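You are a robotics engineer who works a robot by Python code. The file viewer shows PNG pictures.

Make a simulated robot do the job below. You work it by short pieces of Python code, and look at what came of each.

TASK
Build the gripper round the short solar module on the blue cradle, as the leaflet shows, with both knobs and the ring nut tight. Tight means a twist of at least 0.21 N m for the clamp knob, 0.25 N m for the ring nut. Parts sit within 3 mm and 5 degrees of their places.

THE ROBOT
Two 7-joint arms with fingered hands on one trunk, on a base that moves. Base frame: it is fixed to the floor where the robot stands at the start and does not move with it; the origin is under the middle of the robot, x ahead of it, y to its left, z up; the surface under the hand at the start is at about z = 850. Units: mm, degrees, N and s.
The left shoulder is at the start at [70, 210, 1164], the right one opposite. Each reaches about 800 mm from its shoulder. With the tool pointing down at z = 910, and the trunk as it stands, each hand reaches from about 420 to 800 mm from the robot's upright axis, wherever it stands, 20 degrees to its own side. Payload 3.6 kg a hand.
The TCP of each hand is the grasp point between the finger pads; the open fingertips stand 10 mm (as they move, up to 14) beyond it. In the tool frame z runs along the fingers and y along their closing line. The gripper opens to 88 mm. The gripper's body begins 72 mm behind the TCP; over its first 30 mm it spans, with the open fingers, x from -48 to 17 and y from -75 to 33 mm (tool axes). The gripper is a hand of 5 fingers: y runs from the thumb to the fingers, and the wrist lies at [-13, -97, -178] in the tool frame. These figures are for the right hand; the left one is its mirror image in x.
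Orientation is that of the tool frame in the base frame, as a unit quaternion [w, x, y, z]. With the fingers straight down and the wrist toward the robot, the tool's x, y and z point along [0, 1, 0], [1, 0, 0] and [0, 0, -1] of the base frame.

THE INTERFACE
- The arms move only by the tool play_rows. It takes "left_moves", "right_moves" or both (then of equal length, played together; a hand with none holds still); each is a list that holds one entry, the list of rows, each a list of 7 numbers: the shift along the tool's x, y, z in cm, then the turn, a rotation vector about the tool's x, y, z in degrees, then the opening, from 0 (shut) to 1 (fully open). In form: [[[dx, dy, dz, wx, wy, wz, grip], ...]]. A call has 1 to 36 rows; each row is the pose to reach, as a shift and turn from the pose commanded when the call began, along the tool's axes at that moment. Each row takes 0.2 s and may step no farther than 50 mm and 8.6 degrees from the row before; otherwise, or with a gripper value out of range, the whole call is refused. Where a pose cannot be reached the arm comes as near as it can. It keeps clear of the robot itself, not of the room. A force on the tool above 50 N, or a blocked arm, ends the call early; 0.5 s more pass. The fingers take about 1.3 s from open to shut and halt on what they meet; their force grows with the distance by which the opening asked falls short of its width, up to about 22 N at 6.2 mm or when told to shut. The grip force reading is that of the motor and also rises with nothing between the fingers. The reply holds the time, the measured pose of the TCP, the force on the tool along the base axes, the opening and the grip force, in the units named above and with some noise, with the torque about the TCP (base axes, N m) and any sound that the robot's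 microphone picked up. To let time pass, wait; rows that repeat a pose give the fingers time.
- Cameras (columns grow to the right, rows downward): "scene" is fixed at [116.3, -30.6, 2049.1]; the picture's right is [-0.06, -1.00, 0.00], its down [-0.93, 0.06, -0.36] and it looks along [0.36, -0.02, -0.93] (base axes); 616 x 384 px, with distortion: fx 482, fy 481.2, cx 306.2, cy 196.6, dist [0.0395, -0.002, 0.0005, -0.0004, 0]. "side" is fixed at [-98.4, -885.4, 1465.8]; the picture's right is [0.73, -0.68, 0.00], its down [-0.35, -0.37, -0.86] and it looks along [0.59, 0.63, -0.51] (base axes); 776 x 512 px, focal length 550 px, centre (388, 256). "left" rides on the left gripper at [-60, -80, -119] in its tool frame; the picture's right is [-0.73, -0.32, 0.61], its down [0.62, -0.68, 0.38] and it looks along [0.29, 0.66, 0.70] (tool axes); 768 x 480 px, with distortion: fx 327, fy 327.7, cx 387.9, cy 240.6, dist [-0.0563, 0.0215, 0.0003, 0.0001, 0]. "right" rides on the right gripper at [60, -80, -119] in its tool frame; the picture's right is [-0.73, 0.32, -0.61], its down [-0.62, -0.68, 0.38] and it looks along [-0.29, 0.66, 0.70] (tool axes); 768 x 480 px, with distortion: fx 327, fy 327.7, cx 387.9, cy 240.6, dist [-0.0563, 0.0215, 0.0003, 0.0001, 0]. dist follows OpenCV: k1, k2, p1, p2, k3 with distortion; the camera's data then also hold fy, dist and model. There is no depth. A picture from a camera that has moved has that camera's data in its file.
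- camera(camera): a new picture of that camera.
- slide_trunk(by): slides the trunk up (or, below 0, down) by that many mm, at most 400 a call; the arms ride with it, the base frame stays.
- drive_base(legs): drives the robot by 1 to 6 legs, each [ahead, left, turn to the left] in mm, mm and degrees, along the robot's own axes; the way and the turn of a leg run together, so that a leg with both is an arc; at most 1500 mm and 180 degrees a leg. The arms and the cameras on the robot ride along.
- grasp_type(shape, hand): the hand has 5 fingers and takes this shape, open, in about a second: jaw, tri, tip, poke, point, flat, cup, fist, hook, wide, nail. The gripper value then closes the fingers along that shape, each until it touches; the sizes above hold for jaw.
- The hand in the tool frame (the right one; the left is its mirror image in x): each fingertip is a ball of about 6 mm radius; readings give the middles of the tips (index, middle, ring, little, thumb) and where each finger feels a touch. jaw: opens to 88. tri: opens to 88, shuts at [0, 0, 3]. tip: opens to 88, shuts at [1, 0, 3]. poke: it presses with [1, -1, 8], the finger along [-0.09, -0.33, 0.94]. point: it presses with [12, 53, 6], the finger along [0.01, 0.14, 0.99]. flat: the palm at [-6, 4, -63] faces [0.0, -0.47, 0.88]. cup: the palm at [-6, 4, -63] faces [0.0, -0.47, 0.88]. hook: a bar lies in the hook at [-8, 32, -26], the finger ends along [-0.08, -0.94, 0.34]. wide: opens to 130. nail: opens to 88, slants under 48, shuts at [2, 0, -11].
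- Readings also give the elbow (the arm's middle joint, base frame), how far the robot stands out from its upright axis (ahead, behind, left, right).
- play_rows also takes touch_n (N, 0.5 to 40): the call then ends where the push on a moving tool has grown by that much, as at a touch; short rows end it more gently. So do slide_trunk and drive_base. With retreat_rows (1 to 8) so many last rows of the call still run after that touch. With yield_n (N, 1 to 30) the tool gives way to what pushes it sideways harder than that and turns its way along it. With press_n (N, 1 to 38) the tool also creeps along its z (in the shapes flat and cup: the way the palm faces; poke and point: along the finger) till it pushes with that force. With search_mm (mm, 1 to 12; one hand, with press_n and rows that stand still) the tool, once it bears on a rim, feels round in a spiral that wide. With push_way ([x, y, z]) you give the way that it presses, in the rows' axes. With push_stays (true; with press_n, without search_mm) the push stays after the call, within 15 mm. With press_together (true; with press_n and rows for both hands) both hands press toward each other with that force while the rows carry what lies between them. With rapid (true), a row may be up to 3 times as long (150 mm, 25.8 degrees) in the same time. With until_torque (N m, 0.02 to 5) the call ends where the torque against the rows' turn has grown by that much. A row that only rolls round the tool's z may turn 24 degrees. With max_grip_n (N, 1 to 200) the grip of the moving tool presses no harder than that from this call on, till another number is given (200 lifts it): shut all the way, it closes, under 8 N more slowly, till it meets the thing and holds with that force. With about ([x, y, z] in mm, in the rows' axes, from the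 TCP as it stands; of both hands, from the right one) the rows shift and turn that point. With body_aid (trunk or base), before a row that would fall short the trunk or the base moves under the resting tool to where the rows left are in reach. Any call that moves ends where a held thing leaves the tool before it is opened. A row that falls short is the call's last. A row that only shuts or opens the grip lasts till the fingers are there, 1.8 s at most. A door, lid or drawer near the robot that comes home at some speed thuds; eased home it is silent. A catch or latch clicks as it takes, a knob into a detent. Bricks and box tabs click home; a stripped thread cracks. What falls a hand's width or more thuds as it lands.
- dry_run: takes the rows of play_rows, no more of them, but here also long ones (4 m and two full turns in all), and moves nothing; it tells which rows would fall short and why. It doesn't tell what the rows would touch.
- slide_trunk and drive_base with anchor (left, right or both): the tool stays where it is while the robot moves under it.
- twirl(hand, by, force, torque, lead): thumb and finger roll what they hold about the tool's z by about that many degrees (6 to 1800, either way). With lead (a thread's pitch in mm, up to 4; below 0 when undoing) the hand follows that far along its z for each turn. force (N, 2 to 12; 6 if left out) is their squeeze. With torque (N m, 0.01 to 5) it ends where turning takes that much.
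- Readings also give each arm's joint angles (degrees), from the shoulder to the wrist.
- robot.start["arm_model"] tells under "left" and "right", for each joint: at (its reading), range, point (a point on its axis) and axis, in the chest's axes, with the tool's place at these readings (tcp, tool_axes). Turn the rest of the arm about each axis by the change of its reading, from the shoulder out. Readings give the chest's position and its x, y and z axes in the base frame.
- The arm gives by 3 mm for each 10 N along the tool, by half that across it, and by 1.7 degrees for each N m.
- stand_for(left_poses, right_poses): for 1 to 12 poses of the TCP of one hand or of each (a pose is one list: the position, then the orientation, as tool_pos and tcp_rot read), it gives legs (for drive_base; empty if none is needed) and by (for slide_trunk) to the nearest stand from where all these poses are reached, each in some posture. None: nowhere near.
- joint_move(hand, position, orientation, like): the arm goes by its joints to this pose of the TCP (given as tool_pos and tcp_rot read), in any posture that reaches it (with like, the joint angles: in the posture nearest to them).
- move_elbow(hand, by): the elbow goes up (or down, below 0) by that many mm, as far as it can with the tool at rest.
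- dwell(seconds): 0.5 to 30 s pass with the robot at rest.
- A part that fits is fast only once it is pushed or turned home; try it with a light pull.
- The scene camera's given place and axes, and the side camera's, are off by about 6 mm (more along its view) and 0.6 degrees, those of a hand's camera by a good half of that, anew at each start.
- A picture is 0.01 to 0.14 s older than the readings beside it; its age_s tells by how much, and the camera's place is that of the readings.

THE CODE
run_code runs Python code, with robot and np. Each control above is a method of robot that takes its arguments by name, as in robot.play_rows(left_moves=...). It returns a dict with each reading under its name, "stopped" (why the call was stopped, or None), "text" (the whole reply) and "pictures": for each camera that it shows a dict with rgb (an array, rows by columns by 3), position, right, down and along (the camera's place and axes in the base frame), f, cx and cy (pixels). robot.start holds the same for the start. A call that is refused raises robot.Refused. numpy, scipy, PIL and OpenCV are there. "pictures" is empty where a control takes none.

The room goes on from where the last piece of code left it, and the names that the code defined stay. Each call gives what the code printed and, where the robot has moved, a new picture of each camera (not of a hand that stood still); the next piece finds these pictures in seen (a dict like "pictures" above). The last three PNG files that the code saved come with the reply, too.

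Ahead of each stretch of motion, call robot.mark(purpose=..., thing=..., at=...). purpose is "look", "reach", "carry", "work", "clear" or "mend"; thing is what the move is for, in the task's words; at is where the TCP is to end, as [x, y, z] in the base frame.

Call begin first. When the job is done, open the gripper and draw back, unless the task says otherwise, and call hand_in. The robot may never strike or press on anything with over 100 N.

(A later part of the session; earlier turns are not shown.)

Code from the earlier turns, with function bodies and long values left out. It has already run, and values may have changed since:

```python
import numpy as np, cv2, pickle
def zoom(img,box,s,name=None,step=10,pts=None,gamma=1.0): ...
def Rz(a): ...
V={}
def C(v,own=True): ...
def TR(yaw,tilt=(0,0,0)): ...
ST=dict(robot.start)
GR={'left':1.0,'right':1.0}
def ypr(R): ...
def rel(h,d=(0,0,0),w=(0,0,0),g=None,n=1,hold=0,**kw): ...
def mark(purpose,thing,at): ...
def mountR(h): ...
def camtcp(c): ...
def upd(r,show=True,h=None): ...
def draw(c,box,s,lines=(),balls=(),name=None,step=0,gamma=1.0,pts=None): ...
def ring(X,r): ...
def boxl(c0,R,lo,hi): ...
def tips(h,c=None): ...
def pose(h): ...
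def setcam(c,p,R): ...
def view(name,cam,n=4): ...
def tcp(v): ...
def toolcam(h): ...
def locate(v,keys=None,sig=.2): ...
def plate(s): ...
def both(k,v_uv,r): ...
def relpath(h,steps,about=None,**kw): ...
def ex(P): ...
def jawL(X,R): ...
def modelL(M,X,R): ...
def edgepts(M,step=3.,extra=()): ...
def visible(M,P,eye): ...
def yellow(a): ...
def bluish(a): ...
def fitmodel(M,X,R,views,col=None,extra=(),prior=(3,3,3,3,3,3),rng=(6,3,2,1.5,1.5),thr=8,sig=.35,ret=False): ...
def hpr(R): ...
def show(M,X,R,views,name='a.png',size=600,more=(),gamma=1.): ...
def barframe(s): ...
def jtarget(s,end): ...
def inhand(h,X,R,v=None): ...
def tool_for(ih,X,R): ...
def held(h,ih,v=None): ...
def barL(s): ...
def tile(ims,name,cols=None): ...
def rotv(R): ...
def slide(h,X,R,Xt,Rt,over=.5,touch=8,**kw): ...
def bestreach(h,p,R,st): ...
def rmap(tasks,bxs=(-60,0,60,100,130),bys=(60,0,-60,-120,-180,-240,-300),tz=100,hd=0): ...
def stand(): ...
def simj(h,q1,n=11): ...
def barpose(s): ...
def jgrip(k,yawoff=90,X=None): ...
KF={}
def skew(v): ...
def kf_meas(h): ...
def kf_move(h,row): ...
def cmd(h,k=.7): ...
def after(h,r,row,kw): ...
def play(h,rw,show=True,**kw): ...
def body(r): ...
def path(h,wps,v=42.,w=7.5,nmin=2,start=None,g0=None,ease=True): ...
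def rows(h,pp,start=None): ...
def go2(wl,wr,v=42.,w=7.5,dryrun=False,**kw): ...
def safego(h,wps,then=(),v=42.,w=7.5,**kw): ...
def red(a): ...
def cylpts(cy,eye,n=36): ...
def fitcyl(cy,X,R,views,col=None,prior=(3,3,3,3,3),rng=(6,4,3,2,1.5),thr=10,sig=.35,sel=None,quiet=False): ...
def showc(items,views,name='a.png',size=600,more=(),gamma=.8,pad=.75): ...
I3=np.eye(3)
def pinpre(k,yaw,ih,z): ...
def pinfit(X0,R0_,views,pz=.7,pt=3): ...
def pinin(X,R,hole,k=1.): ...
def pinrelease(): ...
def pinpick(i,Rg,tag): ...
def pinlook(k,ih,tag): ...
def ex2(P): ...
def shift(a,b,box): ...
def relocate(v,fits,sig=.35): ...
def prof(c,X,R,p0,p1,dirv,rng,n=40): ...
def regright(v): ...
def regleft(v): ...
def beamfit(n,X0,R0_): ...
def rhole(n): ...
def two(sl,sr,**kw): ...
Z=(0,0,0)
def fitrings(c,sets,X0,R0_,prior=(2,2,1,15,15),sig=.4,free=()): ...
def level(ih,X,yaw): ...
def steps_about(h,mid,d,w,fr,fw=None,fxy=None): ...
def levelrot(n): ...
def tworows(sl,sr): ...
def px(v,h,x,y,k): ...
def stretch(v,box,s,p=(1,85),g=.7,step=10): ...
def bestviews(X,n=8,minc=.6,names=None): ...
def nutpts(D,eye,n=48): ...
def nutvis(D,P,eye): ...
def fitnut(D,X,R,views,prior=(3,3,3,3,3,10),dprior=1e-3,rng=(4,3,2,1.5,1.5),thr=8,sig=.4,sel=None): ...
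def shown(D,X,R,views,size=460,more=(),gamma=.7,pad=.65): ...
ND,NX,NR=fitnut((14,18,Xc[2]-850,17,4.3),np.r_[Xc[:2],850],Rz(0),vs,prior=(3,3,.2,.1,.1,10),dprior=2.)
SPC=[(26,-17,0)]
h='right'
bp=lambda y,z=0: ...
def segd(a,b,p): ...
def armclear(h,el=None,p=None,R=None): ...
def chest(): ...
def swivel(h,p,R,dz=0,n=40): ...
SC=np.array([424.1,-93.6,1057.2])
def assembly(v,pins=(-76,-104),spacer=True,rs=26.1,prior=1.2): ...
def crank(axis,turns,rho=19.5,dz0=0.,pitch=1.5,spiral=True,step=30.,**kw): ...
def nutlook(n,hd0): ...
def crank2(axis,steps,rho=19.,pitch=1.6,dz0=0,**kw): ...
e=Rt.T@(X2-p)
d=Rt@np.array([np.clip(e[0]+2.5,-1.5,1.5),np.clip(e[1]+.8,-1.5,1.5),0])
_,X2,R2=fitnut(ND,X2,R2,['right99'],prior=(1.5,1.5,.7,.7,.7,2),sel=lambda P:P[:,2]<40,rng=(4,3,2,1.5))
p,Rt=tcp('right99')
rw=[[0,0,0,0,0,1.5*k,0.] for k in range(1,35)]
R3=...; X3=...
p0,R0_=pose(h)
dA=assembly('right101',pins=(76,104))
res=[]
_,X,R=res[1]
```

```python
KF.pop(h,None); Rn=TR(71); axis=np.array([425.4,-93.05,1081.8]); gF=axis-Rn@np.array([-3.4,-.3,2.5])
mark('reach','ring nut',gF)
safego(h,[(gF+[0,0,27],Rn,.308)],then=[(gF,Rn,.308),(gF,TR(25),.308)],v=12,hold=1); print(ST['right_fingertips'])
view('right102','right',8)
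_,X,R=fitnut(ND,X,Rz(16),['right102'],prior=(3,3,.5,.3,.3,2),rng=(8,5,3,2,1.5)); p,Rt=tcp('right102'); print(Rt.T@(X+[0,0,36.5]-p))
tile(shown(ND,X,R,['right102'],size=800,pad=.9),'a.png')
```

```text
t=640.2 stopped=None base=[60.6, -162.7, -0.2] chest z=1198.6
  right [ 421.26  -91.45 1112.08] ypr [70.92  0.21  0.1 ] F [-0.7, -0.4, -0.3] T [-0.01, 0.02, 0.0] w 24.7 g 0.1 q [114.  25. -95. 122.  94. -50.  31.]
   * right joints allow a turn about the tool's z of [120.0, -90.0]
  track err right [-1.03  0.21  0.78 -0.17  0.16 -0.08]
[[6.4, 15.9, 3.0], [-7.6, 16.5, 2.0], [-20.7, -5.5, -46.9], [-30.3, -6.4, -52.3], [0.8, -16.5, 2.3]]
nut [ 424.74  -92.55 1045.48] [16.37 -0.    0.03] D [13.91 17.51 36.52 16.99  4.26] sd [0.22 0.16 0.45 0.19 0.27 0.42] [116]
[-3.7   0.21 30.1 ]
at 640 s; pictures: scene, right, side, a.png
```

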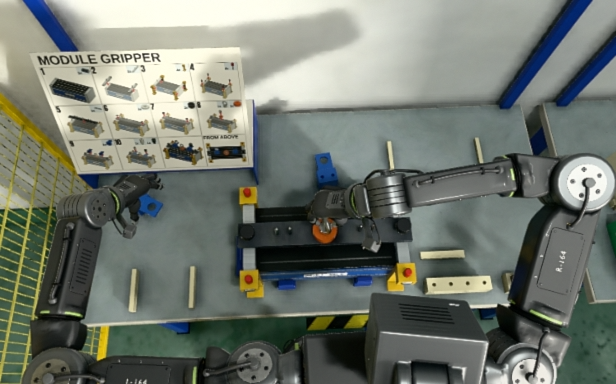

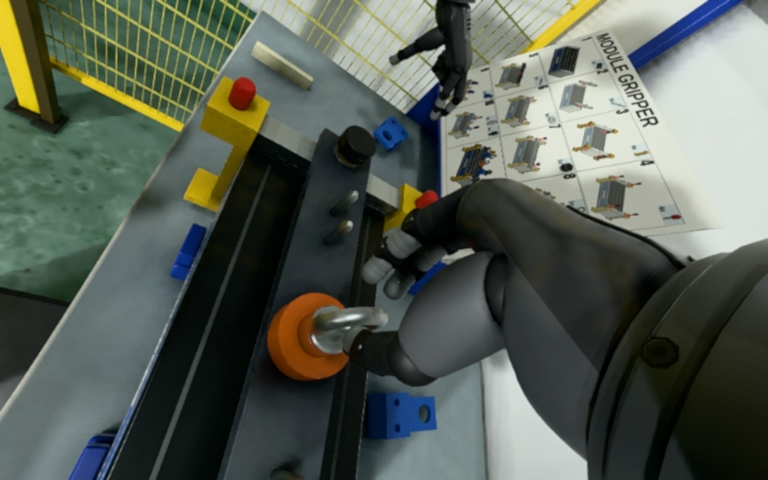

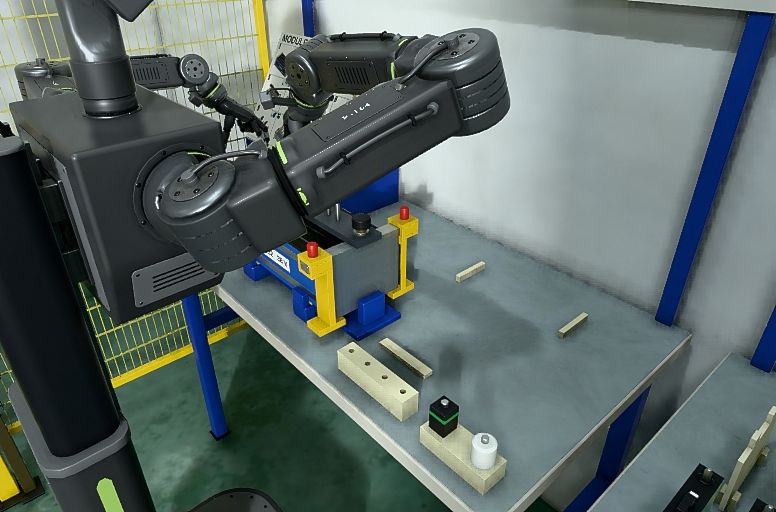

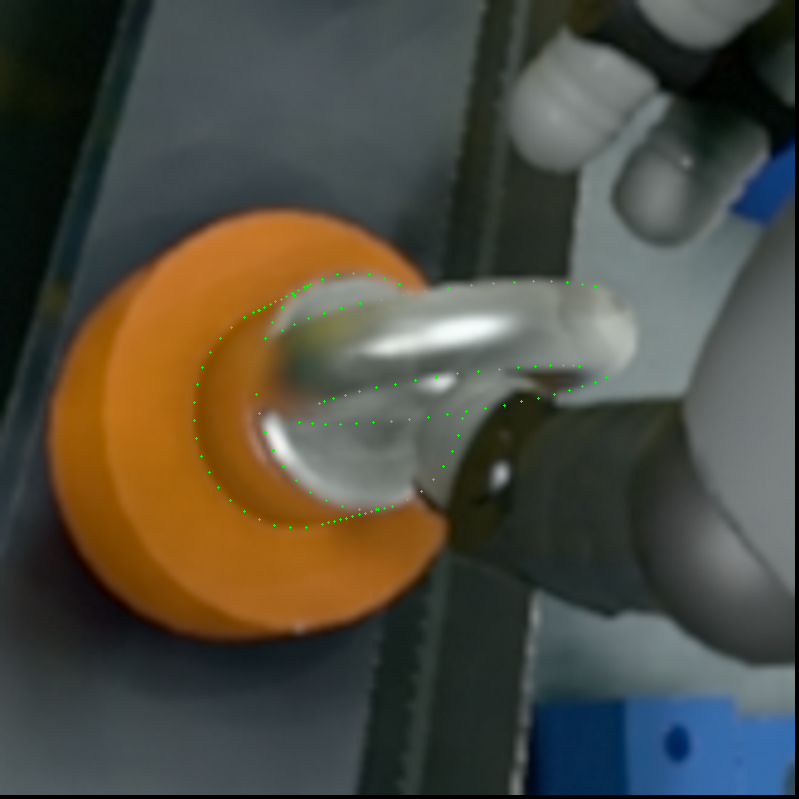

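```python
import inspect
import dis
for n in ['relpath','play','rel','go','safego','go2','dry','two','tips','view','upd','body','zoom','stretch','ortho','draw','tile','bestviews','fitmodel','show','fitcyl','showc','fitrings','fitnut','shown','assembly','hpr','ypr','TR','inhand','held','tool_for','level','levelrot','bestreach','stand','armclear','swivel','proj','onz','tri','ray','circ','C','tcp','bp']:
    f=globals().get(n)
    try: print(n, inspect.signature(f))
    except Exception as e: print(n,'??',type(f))
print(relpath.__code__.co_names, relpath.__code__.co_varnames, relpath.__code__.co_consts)
v=view('right103','right',4)
print(type(v))
from PIL import Image
Image.fromarray(V['right103']['rgb'].astype(np.uint8)).save('a.png')
```

```text
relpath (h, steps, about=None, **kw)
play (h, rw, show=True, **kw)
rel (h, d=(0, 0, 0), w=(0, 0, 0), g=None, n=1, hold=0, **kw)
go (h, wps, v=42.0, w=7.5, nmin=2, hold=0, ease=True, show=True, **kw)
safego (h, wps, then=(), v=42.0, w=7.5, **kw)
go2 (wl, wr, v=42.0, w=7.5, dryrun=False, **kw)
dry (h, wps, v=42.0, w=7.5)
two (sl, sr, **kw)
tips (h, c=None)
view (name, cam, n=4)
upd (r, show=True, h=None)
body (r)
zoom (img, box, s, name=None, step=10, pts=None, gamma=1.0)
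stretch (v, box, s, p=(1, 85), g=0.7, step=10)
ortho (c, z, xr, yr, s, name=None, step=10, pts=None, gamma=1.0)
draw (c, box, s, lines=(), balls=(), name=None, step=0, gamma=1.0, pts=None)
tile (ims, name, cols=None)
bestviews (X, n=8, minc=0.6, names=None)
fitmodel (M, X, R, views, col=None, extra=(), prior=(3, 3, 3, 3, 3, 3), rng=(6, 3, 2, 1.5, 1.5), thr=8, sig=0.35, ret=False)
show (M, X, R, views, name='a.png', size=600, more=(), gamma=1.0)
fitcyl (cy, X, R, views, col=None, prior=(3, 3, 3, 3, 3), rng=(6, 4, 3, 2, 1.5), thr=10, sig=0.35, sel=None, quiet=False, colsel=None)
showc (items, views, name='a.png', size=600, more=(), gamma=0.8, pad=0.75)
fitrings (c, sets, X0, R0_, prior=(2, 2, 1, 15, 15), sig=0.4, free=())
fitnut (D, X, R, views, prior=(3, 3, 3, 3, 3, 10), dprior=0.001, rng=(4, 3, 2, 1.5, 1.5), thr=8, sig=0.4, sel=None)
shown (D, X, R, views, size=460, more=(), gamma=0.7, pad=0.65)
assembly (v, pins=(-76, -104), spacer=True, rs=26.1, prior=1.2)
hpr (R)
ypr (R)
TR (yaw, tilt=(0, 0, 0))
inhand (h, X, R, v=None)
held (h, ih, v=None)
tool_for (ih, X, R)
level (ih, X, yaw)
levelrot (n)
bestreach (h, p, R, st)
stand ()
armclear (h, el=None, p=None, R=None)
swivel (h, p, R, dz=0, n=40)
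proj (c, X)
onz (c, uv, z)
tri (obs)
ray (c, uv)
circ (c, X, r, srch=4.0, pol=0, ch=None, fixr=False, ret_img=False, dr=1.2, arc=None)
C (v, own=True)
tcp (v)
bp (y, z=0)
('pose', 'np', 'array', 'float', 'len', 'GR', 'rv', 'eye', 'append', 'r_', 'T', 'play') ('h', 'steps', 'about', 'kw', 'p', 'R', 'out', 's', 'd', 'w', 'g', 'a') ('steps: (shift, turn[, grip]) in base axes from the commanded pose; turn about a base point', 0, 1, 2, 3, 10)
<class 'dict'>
at 640 s; pictures: a.png
```

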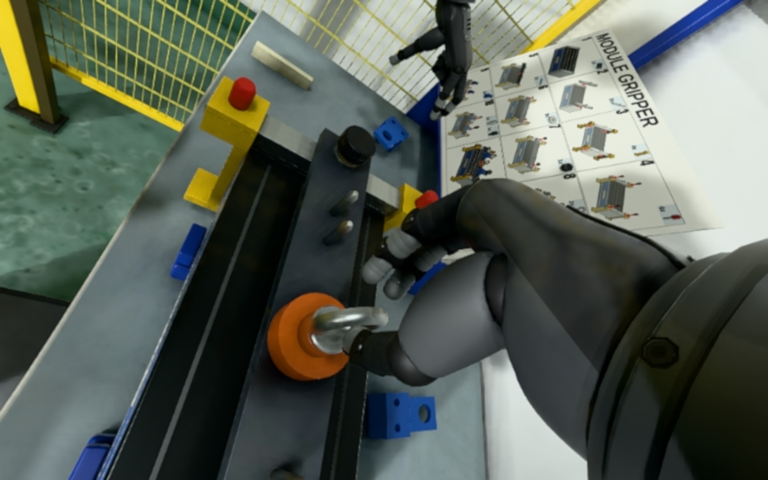

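```python
p,R=pose('right'); print(p,ypr(R))
d=R@np.array([-0.3,0.5,27.5])
mark('reach','ring nut',p+d)
r=relpath('right',[(d*f,(0,0,0),0.378) for f in (0.1,0.3,0.5,0.7,0.87,1.0,1.0)],touch_n=5)
print(ST['stopped'],ST['right_fingertips'],ST['right_ft_force'],ST['right_wrist_torque'],ST['right_tool_pos'])
v=view('right104','right',4)
print(type(r))
c=C('right104')
im=Image.fromarray(V['right104']['rgb'].astype(np.uint8)).crop((250,130,510,370)).resize((1040,960),Image.LANCZOS); im.save('a.png')
```

```text
[ 421.26  -91.45 1112.08] [70.92  0.21  0.1 ]
t=642.0 stopped=None base=[60.6, -162.7, -0.2] chest z=1198.6
  right [ 423.61  -91.95 1085.15] ypr [70.91  0.22  0.12] F [-0.7, -0.4, -1.3] T [0.04, 0.03, 0.01] w 33.0 g 0.1 q [112.  25. -98. 123.  88. -48.  33.]
   * right joints allow a turn about the tool's z of [110.0, -100.0]
  track err right [ 1.45 -0.74  1.33 -0.08  0.1  -0.05]
None [[7.4, 21.7, 2.9], [-8.2, 21.7, 3.2], [-21.1, -6.7, -45.6], [-30.2, -7.3, -52.7], [0.6, -23.0, 1.8]] [-0.7, -0.4, -1.3] [0.04, 0.03, 0.01] [423.2, -91.8, 1084.9]
<class 'dict'>
at 642 s; pictures: scene, right, side, a.png
```

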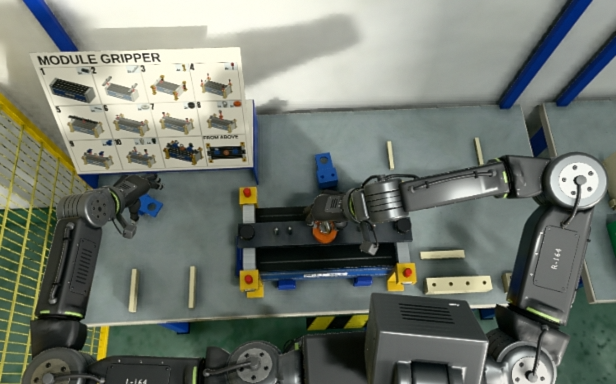

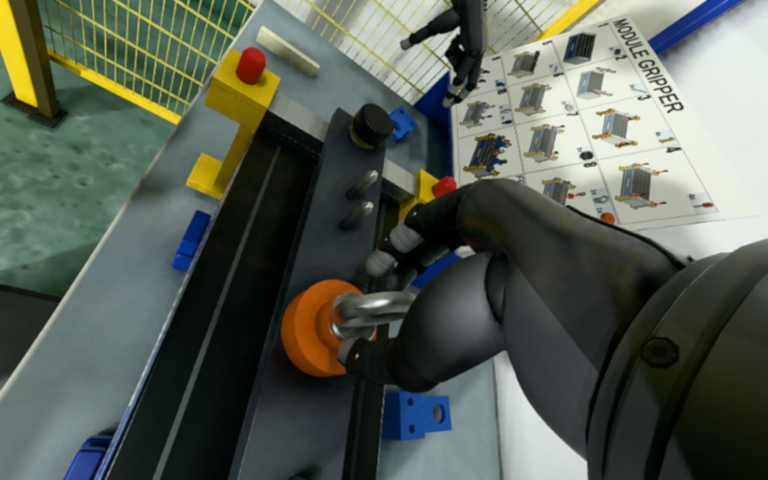

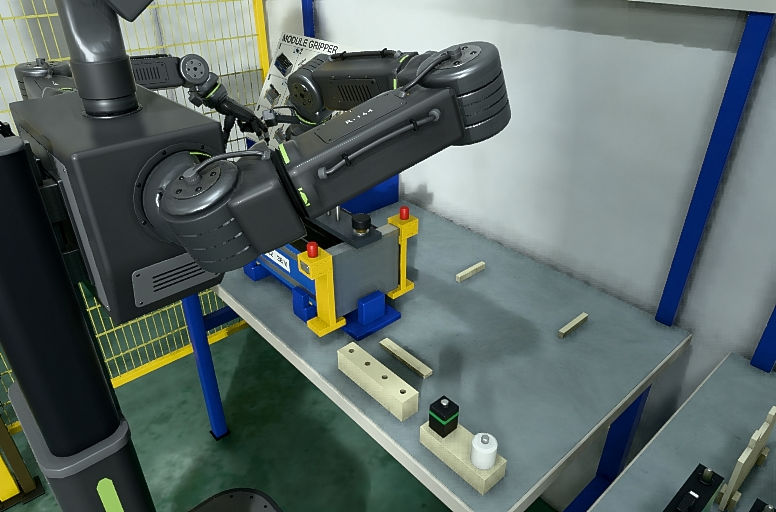

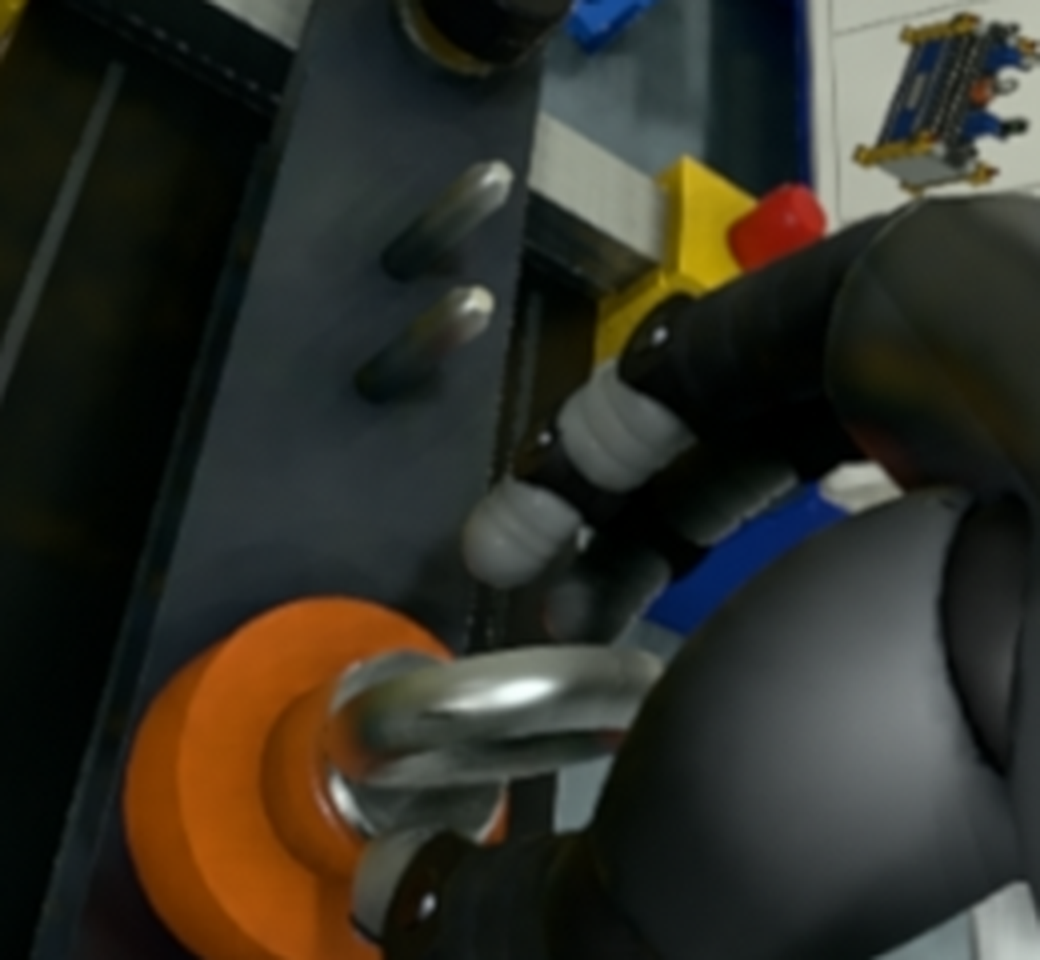

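```python
print(ND)
X0=np.array([424.7,-92.6,1045.4]); R0=Rz(16.4)
out=fitnut(ND,X0,R0,['right104'],prior=(2,2,0.5,0.3,0.3,5))
print(out)
```

```text
[13.91 17.51 36.52 16.99  4.26]
nut [ 425.27  -93.2  1045.77] [16.38  0.04  0.02] D [13.91 17.51 36.52 16.99  4.26] sd [0.23 0.18 0.45 0.2  0.27 0.42] [104]
(array([13.91, 17.51, 36.52, 16.99,  4.26]), array([ 425.27,  -93.2 , 1045.77]), array([[ 0.96, -0.28,  0.  ],
       [ 0.28,  0.96, -0.  ],
       [-0.  ,  0.  ,  1.  ]]))
at 642 s; pictures: none, as the robot has not moved
```

```python
D_,Xn,Rn=out
pt,Rt=tcp('right104')
cen=Xn+Rn@np.array([0,0,D_[2]])
ct=Rt.T@(cen-pt); print('ring centre in tool',ct, 'ring dir',Rt.T@Rn[:,0])
shown(D_,Xn,Rn,['right104'])
```

```text
ring centre in tool [-2.   -0.64  2.85] ring dir [-0.81  0.58 -0.  ]
at 642 s; pictures: none, as the robot has not moved
```

```python
p,R=pose('right')
sh=R@np.array([1.6,0,0.2])
ab=p+R@np.array([-3.6,-0.6,0])
angs=[2,4.5,7,9]+list(np.arange(10.2,48,1.2))[:32]
mark('work','ring nut',p+sh)
steps=[(sh*min(1,(i+1)/2),(0,0,-a),0.31) for i,a in enumerate(angs)]
print(len(steps),angs[-1])
r=relpath('right',steps,about=ab,until_torque=0.33)
print(ST['stopped'],ST['right_fingertips'],ST['right_ft_force'],ST['right_wrist_torque'],ST['right_tool_pos'],ST['right_touch'])
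print(r['text'][:1500])
v=view('right105','right',4)
im=Image.fromarray(V['right105']['rgb'].astype(np.uint8)).crop((250,130,510,370)).resize((1040,960),Image.LANCZOS); im.save('a.png')
```

```text
36 47.39999999999998
t=652.7 stopped=None base=[60.6, -162.7, -0.2] chest z=1198.3
  right [ 423.92  -91.56 1083.94] ypr [ 120.16 -176.15   35.28] F [3.2, -6.3, 0.6] T [0.0, 0.04, 0.11] w 27.0 g 3.2 q [ 124.   12. -103.  127.   75.  -68.   98.]
   * right_touch [None, [-6.2, 20.3, 3.9], None, None, [-0.7, -19.3, 2.4]]
   * right joints allow a turn about the tool's z of [70.0, -140.0]
  track err right [-0.04 -1.44 -0.56 -0.28  0.1   0.38]
None [[6.5, 15.1, 2.0], [-7.5, 23.5, 3.7], [-21.3, -3.9, -54.1], [-31.1, -5.1, -58.7], [-4.5, -22.1, 2.7]] [3.2, -6.3, 0.6] [0.0, 0.04, 0.11] [423.7, -91.7, 1083.9] [None, [-6.2, 20.3, 3.9], None, None, [-0.7, -19.3, 2.4]]
clock: 652.7
left_tool_pos: [524.9, 298.9, 1009.1]
left_tcp_rot: [0.001, 0.864, 0.503, 0.001]
left_ft_force: [0.1, -0.9, 0.3]
left_wrist_torque: [0.0, 0.02, -0.02]
left_width: 87.0
left_grasp_force: 0.0
left_shape: tri
left_fingertips: [[-5.7, 48.1, 2.8], [6.3, 50.2, 4.0], [20.9, -6.0, -47.1], [29.9, -7.1, -51.8], [-0.1, -50.4, 1.4]]
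left_joint angles: [66.7, 91.9, -69.2, 96.3, 108.7, -54.3, -31.1]
left_elbow: [152.5, 351.5, 1202.0]
right_tool_pos: [423.7, -91.7, 1083.9]
right_tcp_rot: [-0.001, 0.545, 0.838, -0.003]
right_ft_force: [3.2, -6.3, 0.6]
right_wrist_torque: [0.0, 0.04, 0.11]
right_width: 27.0
right_grasp_force: 3.2
right_shape: tri
right_fingertips: [[6.5, 15.1, 2.0], [-7.5, 23.5, 3.7], [-21.3, -3.9, -54.1], [-31.1, -5.1, -58.7], [-4.5, -22.1, 2.7]]
right_touch: [-, [-6.2, 20.3, 3.9], -, -, [-0.7, -19.3, 2.4]]
right_joint angles: [123.5, 12.3, -102.7, 127.2, 74.9, -67.8, 97.7]
right_elbow: [388.6, -413.9, 1363.0]
right joints allow a turn about the tool's z of: [70.0, -140.0]
trunk travel left (down, up): [-735.0, 205.0]
robot x, y, heading: [60.6, -162.7, -0.2]
stands out: [527.0, 267.0, 586.0, 318.0]
chest position: [62.9, -163.0, 1198.3]
chest axes: [[1.0, -0.0034, -0.0032], [0.0034, 1.0, -0.0001], [0.0032, 0.0001, 1.0]]
at 653 s; pictures: scene, right, side, a.png
```

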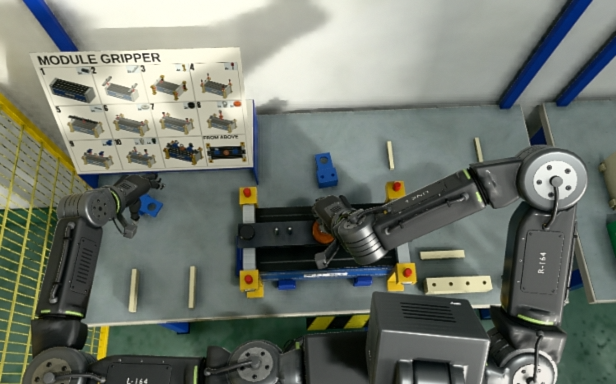

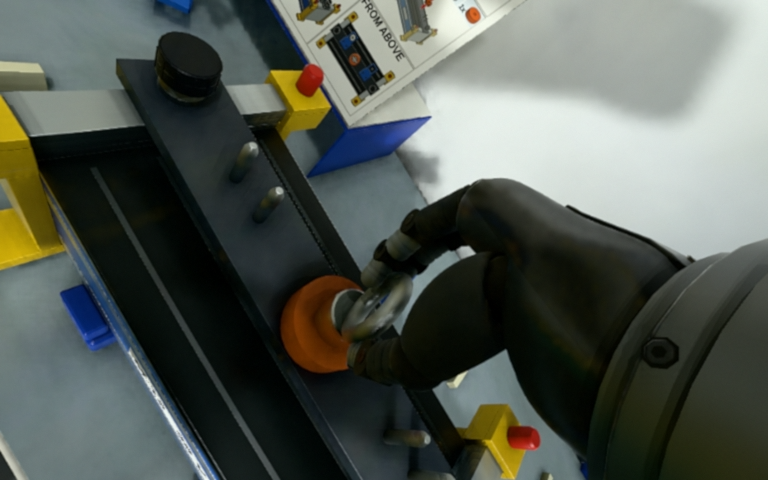

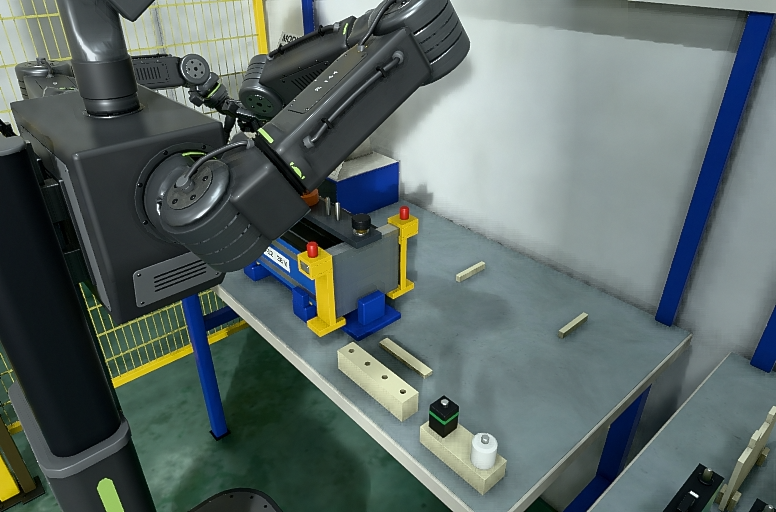

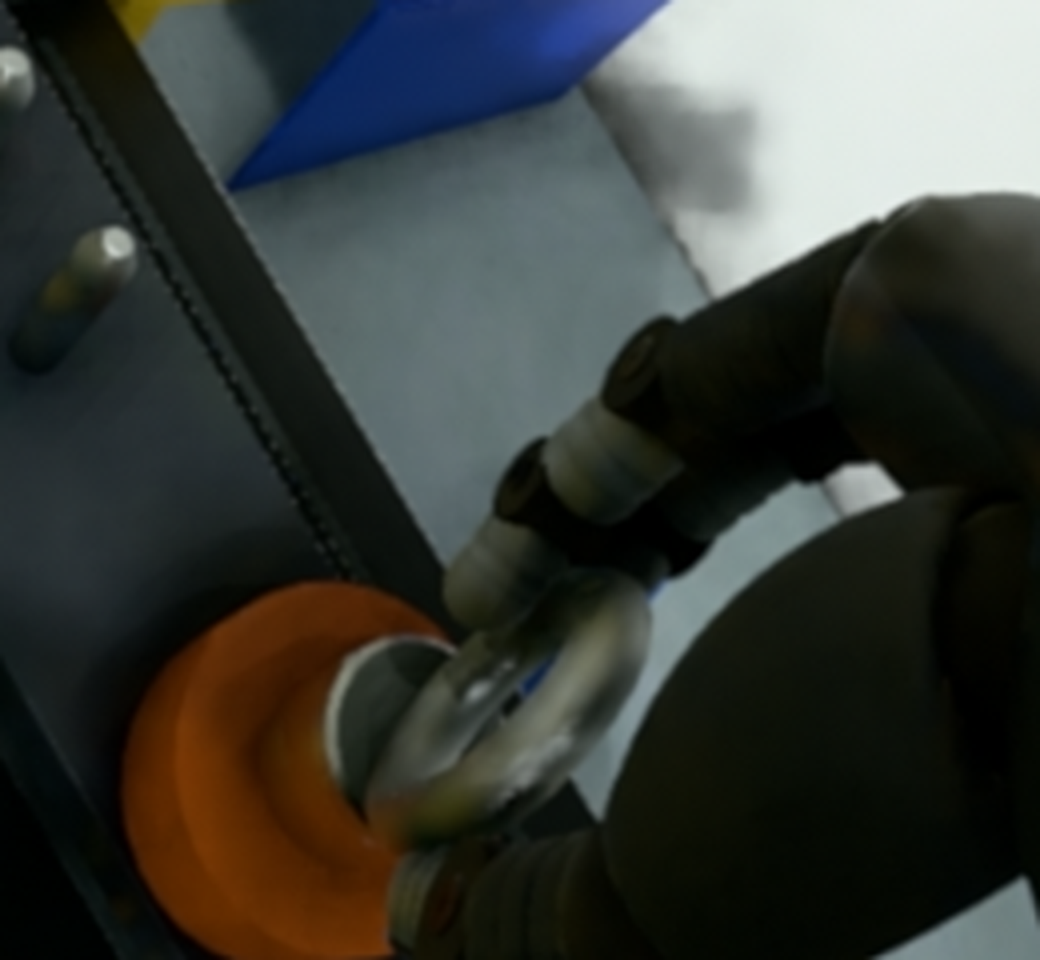

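```python
best=None
for hd in (16,8,0,-8,-16):
    o=fitnut(ND,Xn,Rz(hd),['right105'],prior=(1.5,1.5,0.5,0.3,0.3,5))
ims=[]
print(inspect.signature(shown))
res=[shown(ND,Xn,Rz(hd),['right105']) for hd in (16,8,0,-8)]
print(type(res[0]))
```

```text
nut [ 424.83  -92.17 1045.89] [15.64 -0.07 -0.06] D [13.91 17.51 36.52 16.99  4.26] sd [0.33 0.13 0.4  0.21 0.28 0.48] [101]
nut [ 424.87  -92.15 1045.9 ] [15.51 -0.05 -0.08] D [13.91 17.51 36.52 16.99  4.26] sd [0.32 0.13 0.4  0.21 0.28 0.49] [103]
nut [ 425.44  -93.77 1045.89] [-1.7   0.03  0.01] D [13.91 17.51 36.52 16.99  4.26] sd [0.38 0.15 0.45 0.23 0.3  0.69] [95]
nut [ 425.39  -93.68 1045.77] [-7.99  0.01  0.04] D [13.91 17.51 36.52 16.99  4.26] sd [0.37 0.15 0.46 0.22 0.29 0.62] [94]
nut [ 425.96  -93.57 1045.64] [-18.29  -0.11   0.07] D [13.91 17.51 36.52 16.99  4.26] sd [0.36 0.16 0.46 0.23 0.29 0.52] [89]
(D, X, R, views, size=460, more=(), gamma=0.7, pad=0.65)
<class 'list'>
at 653 s; pictures: none, as the robot has not moved
```

```python
ims=[shown(ND,np.array([424.9,-92.3,1045.8]),Rz(hd),['right105'])[0] for hd in (16,8,0,-8)]
tile(ims,'a.png',2)
```

```text
at 653 s; pictures: a.png
```

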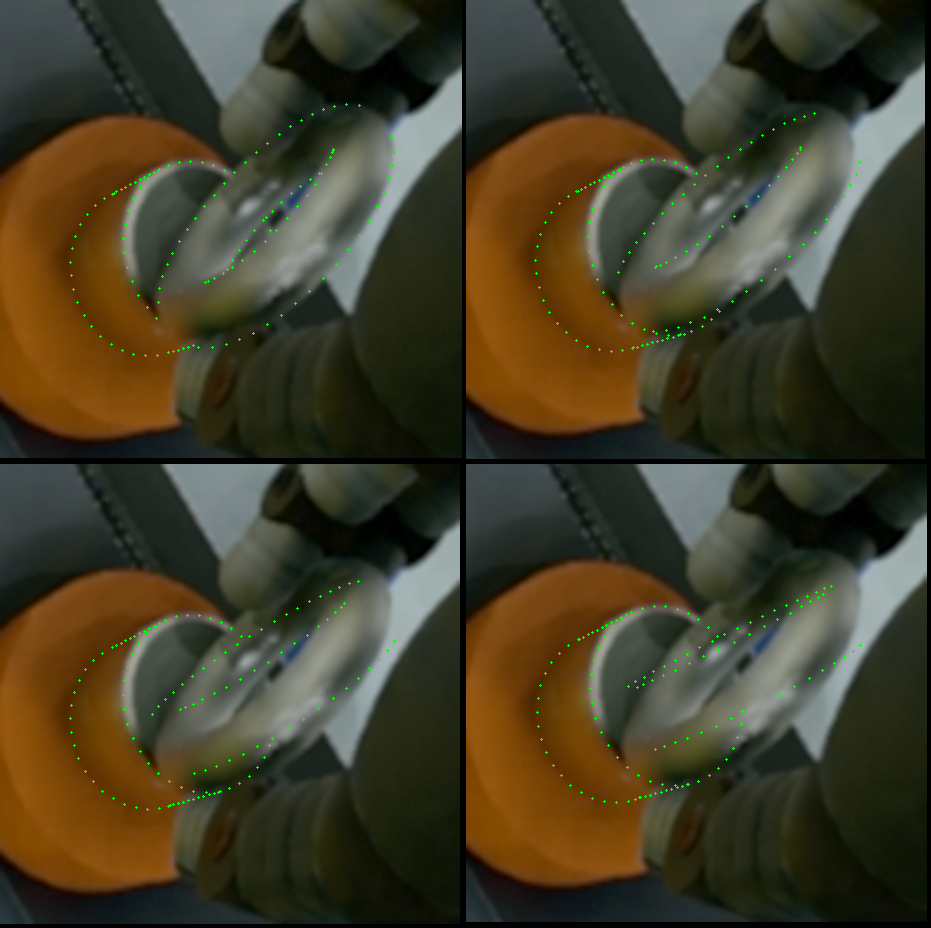

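```python
D_,Xn,Rn=fitnut(ND,np.array([424.85,-92.15,1045.8]),Rz(15.6),['right105'],prior=(1.5,1.5,0.5,0.3,0.3,5))
pt,Rt=tcp('right105')
cen=Xn+Rn@np.array([0,0,D_[2]])
ct=Rt.T@(cen-pt); print('ring centre in tool',ct, 'ring dir',Rt.T@Rn[:,0], 'hand yaw',np.degrees(np.arctan2(Rt[1,1],Rt[0,1])))
p,R=pose('right'); print(p,np.degrees(np.arctan2(R[1,1],R[0,1])))
rows=[[0,0,0,0,0,a,0.3] for a in range(5,60,5)]
r=robot.dry_run(right_moves=[rows]); print(r['text'][:900])
am=robot.start['arm_model']['right']
print([ (j['range']) for j in (am['joints'] if 'joints' in am else [])] , am.keys())
print(assembly('right105',pins=(76,104)))
```

```text
nut [ 424.79  -92.16 1045.93] [15.59 -0.06 -0.06] D [13.91 17.51 36.52 16.99  4.26] sd [0.33 0.13 0.4  0.21 0.28 0.49] [100]
ring centre in tool [-0.85  0.54  1.48] ring dir [-0.14  0.99 -0.01] hand yaw 23.91456099833728
[ 423.92  -91.56 1083.94] 23.914560998337272
every row is in reach
right fingertips at the last pose, as now bent (base frame): [[440.0, -91.0, 1081.0], [440.0, -109.0, 1079.0], [410.0, -105.0, 1137.0], [404.0, -113.0, 1141.0], [403.0, -81.0, 1080.0]]
[] dict_keys(['at', 'range', 'point', 'axis', 'slides', 'tcp', 'tool_axes'])
cyl [ 425.6   -91.67 1044.6 ] tilt [-0. -0.] sd [0.13 0.08 0.02 0.02 0.02] [(59, 0.15)]
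76 [0.84 1.15 0.  ] 0.1514364736144921
104 [0.94 1.06 0.  ] 0.158436884363135
shift [ 1.92  1.73 -1.26] res [-0.42  0.35  0.21 -0.33  0.21 -0.  ] sd [0.22 0.12 0.32]
[ 1.92  1.73 -1.26]
at 653 s; pictures: scene, side
```

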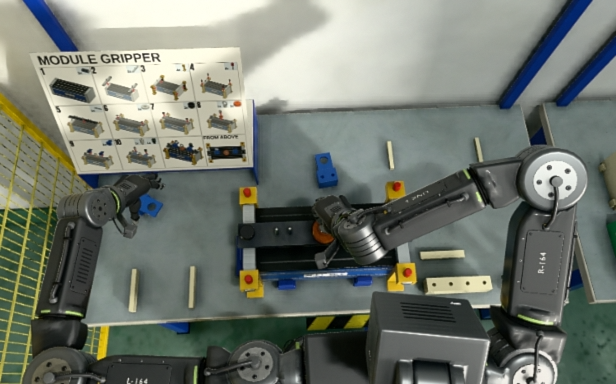

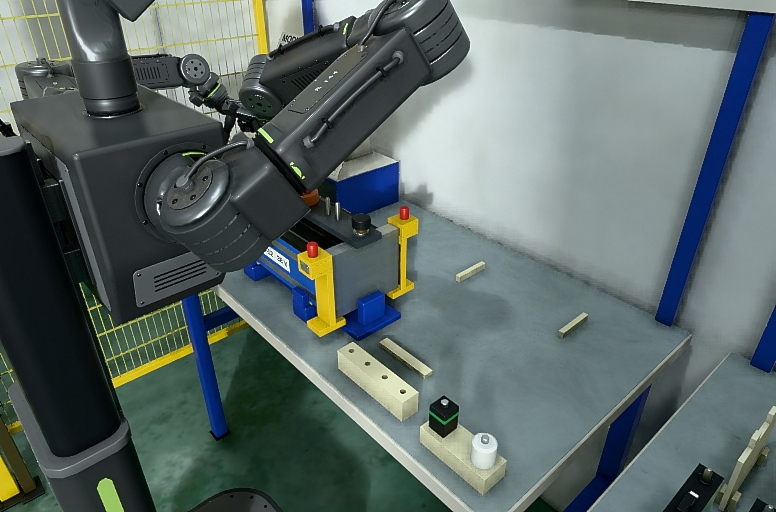

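```python
p,R=pose('right')
mark('mend','ring nut',p+[0,0,24])
r=relpath('right',[((0,0,0),(0,0,0),0.6),((0,0,8),(0,0,-1),0.7),((0,0,18),(0,0,-2.5),0.8),((0,0,24),(0,0,-3.5),0.9)])
r=upd(robot.grasp_type(shape='tip',hand='right')); GR['right']=1.0; KF.pop('right',None)
print(ST['right_fingertips'])
v=view('right106','right',4)
D_,Xn,Rn=fitnut(ND,np.array([424.85,-92.15,1045.8]),Rz(15.6),['right106'],prior=(1.5,1.5,1.0,0.3,0.3,5))
pt,Rt=tcp('right106')
cen=Xn+Rn@np.array([0,0,D_[2]])
ct=Rt.T@(cen-pt); print('ring centre in tool',ct, 'ring dir',Rt.T@Rn[:,0], 'hand yaw',np.degrees(np.arctan2(Rt[1,1],Rt[0,1])))
tile(shown(D_,Xn,Rn,['right106'],size=700),'a.png')
```

```text
t=655.6 stopped=None base=[60.6, -162.7, -0.2] chest z=1200.5
  right [ 423.31  -90.52 1108.11] ypr [  14.37 -138.23 -114.75] F [0.3, -0.8, -0.2] T [-0.02, -0.03, -0.01] w 78.5 g 0.1 q [ 128.   12. -102.  126.   80.  -68.   99.]
   * right joints allow a turn about the tool's z of [70.0, -140.0]
  track err right [-0.12 -0.83 -0.21  0.11  0.1   0.01]
t=656.5 stopped=None base=[60.6, -162.7, -0.2] chest z=1200.5
  left [ 525.26  300.97 1009.78] ypr [-18.13 154.11  92.79] F [0.2, 0.7, 0.1] T [0.03, -0.01, 0.0] w 87.0 g 0.0 q [ 67.  92. -69.  96. 108. -54. -31.]
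  right [ 423.23  -90.5  1108.23] ypr [  11.92 -135.75 -117.69] F [-0.3, 0.3, -0.3] T [-0.01, 0.01, -0.02] w 87.3 g 0.0 q [ 128.   12. -102.  126.   80.  -68.   99.]
[[0.6, 48.6, 2.4], [-8.3, -2.2, -35.2], [-20.1, -6.3, -46.5], [-30.0, -7.1, -50.9], [-0.9, -50.0, 0.7]]
nut [ 424.59  -92.63 1046.9 ] [15.76 -0.09 -0.04] D [13.91 17.51 36.52 16.99  4.26] sd [0.39 0.16 0.61 0.23 0.27 0.4 ] [117]
ring centre in tool [-2.5   0.65 24.79] ring dir [-0.08  1.   -0.01] hand yaw 20.16962681142314
at 656 s; pictures: scene, right, side, a.png
```

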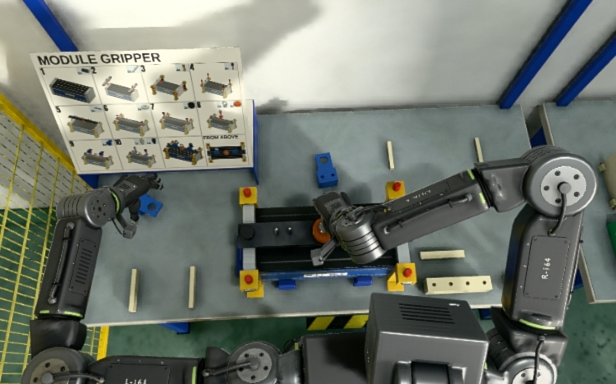

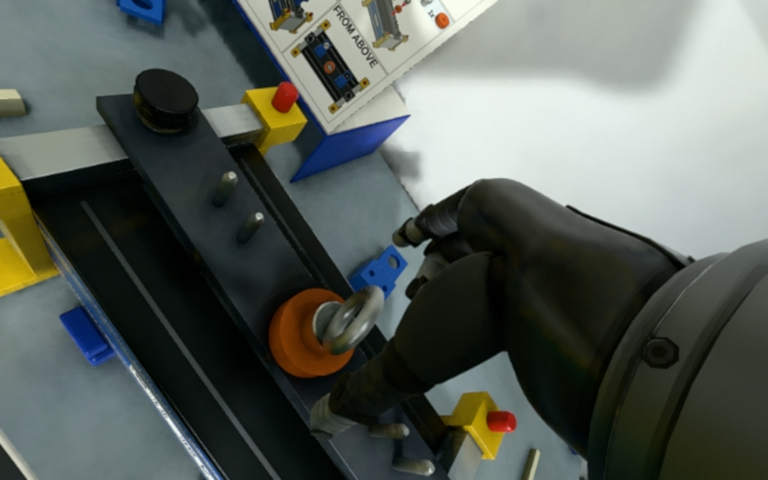

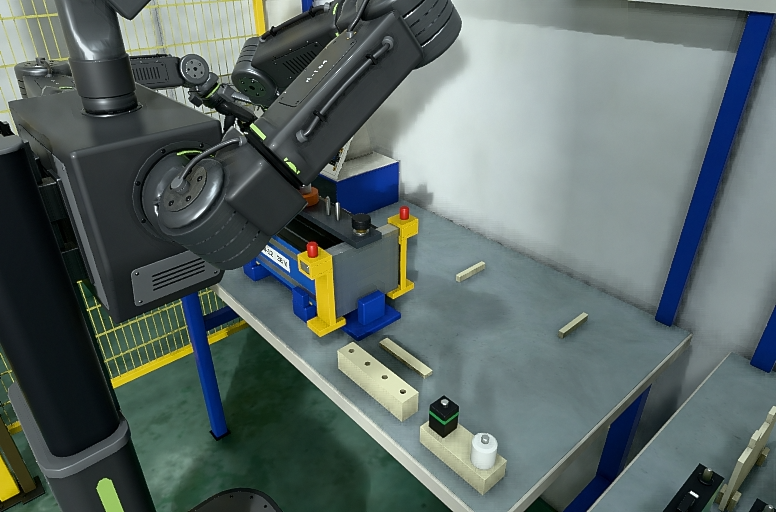

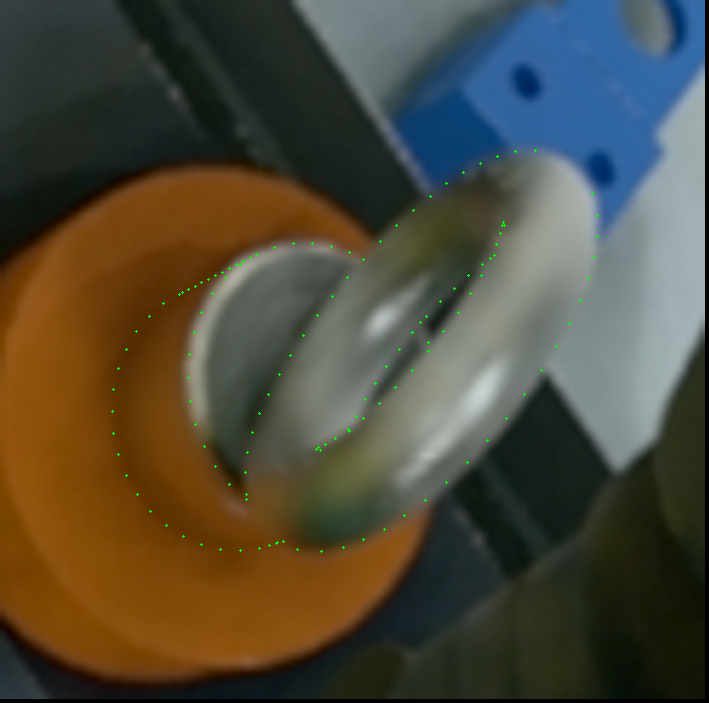

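```python
p,R=pose('right')
d=R@(ct-np.array([0.5,-0.3,2.0]))
mark('reach','ring nut',p+d)
r=relpath('right',[(d*[min(1,2*f),min(1,2*f),f],(0,0,0),g) for f,g in ((0.25,0.88),(0.55,0.76),(0.8,0.66),(1.0,0.58),(1.0,0.58))])
print(ST['right_fingertips'])
v=view('right107','right',4)
D_,Xn,Rn=fitnut(ND,np.array([424.85,-92.15,1045.8]),Rz(15.6),['right107'],prior=(1.5,1.5,1.0,0.3,0.3,5))
pt,Rt=tcp('right107')
cen=Xn+Rn@np.array([0,0,D_[2]])
ct=Rt.T@(cen-pt); print('ring centre in tool',ct, 'ring dir',Rt.T@Rn[:,0], 'hand yaw',np.degrees(np.arctan2(Rt[1,1],Rt[0,1])))
tile(shown(D_,Xn,Rn,['right107'],size=700,pad=1.0),'a.png')
```

```text
t=658.2 stopped=None base=[60.6, -162.7, -0.2] chest z=1200.5
  right [ 425.55  -92.29 1086.22] ypr [   8.08 -131.7  -122.2 ] F [0.5, -0.2, 0.1] T [0.01, -0.03, 0.02] w 51.3 g 0.1 q [ 125.   11. -104.  127.   76.  -68.  102.]
   * right joints allow a turn about the tool's z of [60.0, -150.0]
  track err right [ 0.51  0.66  0.8   0.01 -0.    0.03]
[[-0.9, 30.8, 3.3], [-7.5, -2.8, -40.0], [-20.1, -6.3, -46.5], [-31.5, -7.4, -52.0], [0.5, -32.1, 3.3]]
nut [ 425.06  -93.15 1046.27] [15.99 -0.15 -0.1 ] D [13.91 17.51 36.52 16.99  4.26] sd [0.37 0.15 0.51 0.21 0.27 0.36] [123]
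ring centre in tool [-0.55 -0.76  3.43] ring dir [-0.07  1.   -0.01] hand yaw 20.195057280442086
at 658 s; pictures: scene, right, side, a.png
```

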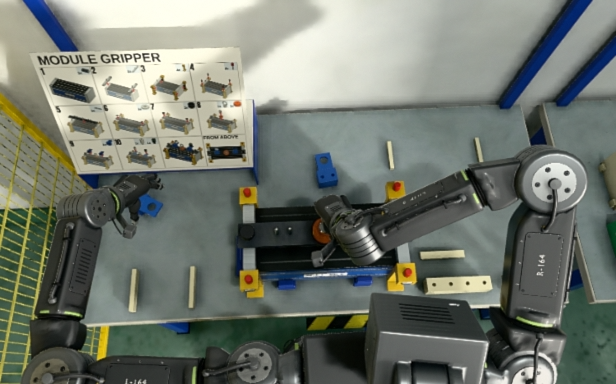

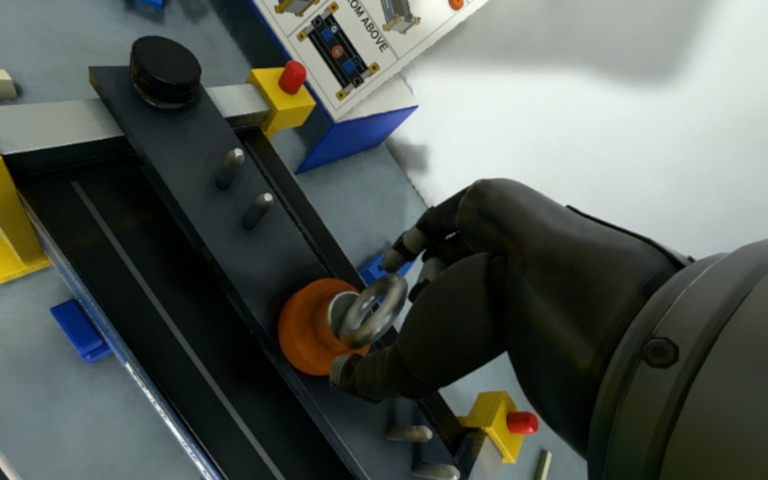

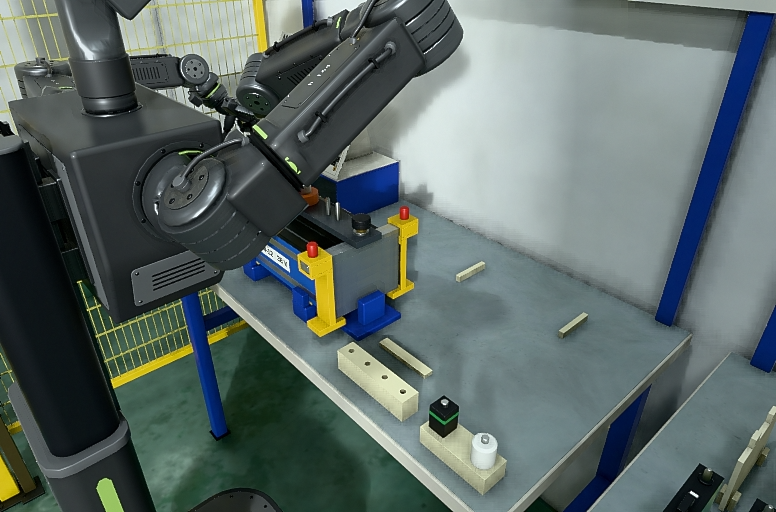

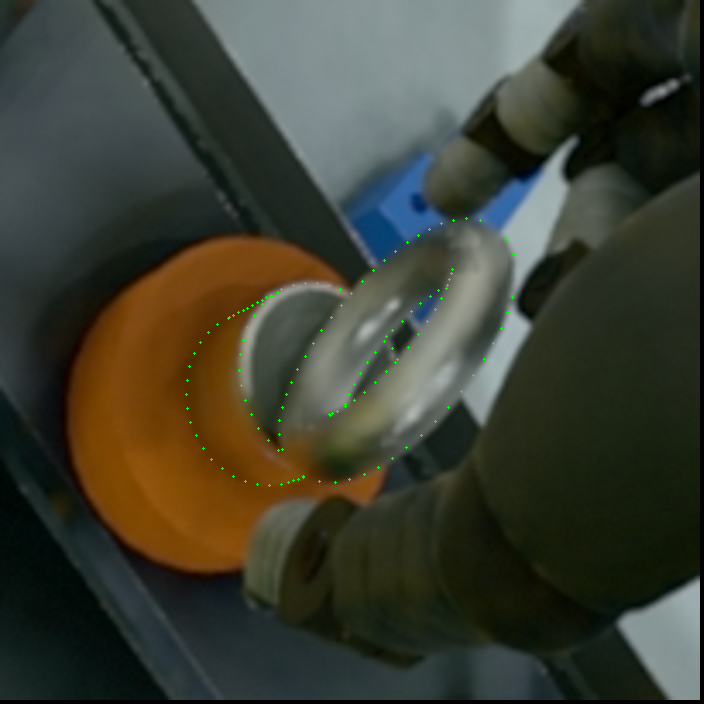

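```python
p,R=pose('right')
mark('work','ring nut',p+[0,0,-0.8])
r=relpath('right',[((0,0,-0.8),(0,0,0),0.5),((0,0,-0.8),(0,0,0),0.0),((0,0,-0.8),(0,0,0),0.0),((0,0,-0.8),(0,0,0),0.0)],max_grip_n=200)
print(ST['right_fingertips'],ST['right_touch'],ST['right_grasp_force'],ST.get('right_mean force'))
```

```text
t=660.1 stopped=None base=[60.5, -162.7, -0.2] chest z=1199.3
  right [ 418.47  -91.07 1085.4 ] ypr [  69.64 -175.47  -38.03] F [-15.5, 1.0, -0.4] T [-0.12, 0.03, 0.04] w 14.7 g 22.0 q [ 125.   11. -104.  127.   76.  -68.  102.]
   * right_mean force [-14.11, -0.12, 0.07]
   * right_touch [[0.0, 11.3, -13.5], None, None, None, [-2.3, -14.8, 2.2]]
   * right joints allow a turn about the tool's z of [60.0, -150.0]
  track err right [-4.5   1.54  0.39 -0.19  0.14  0.31]
[[3.9, -3.8, -4.1], [-8.5, -1.4, -49.1], [-21.1, -5.7, -54.4], [-31.1, -5.2, -58.8], [-2.2, -18.4, 1.8]] [[0.0, 11.3, -13.5], None, None, None, [-2.3, -14.8, 2.2]] 22.0 [-14.11, -0.12, 0.07]
at 660 s; pictures: scene, right, side
```

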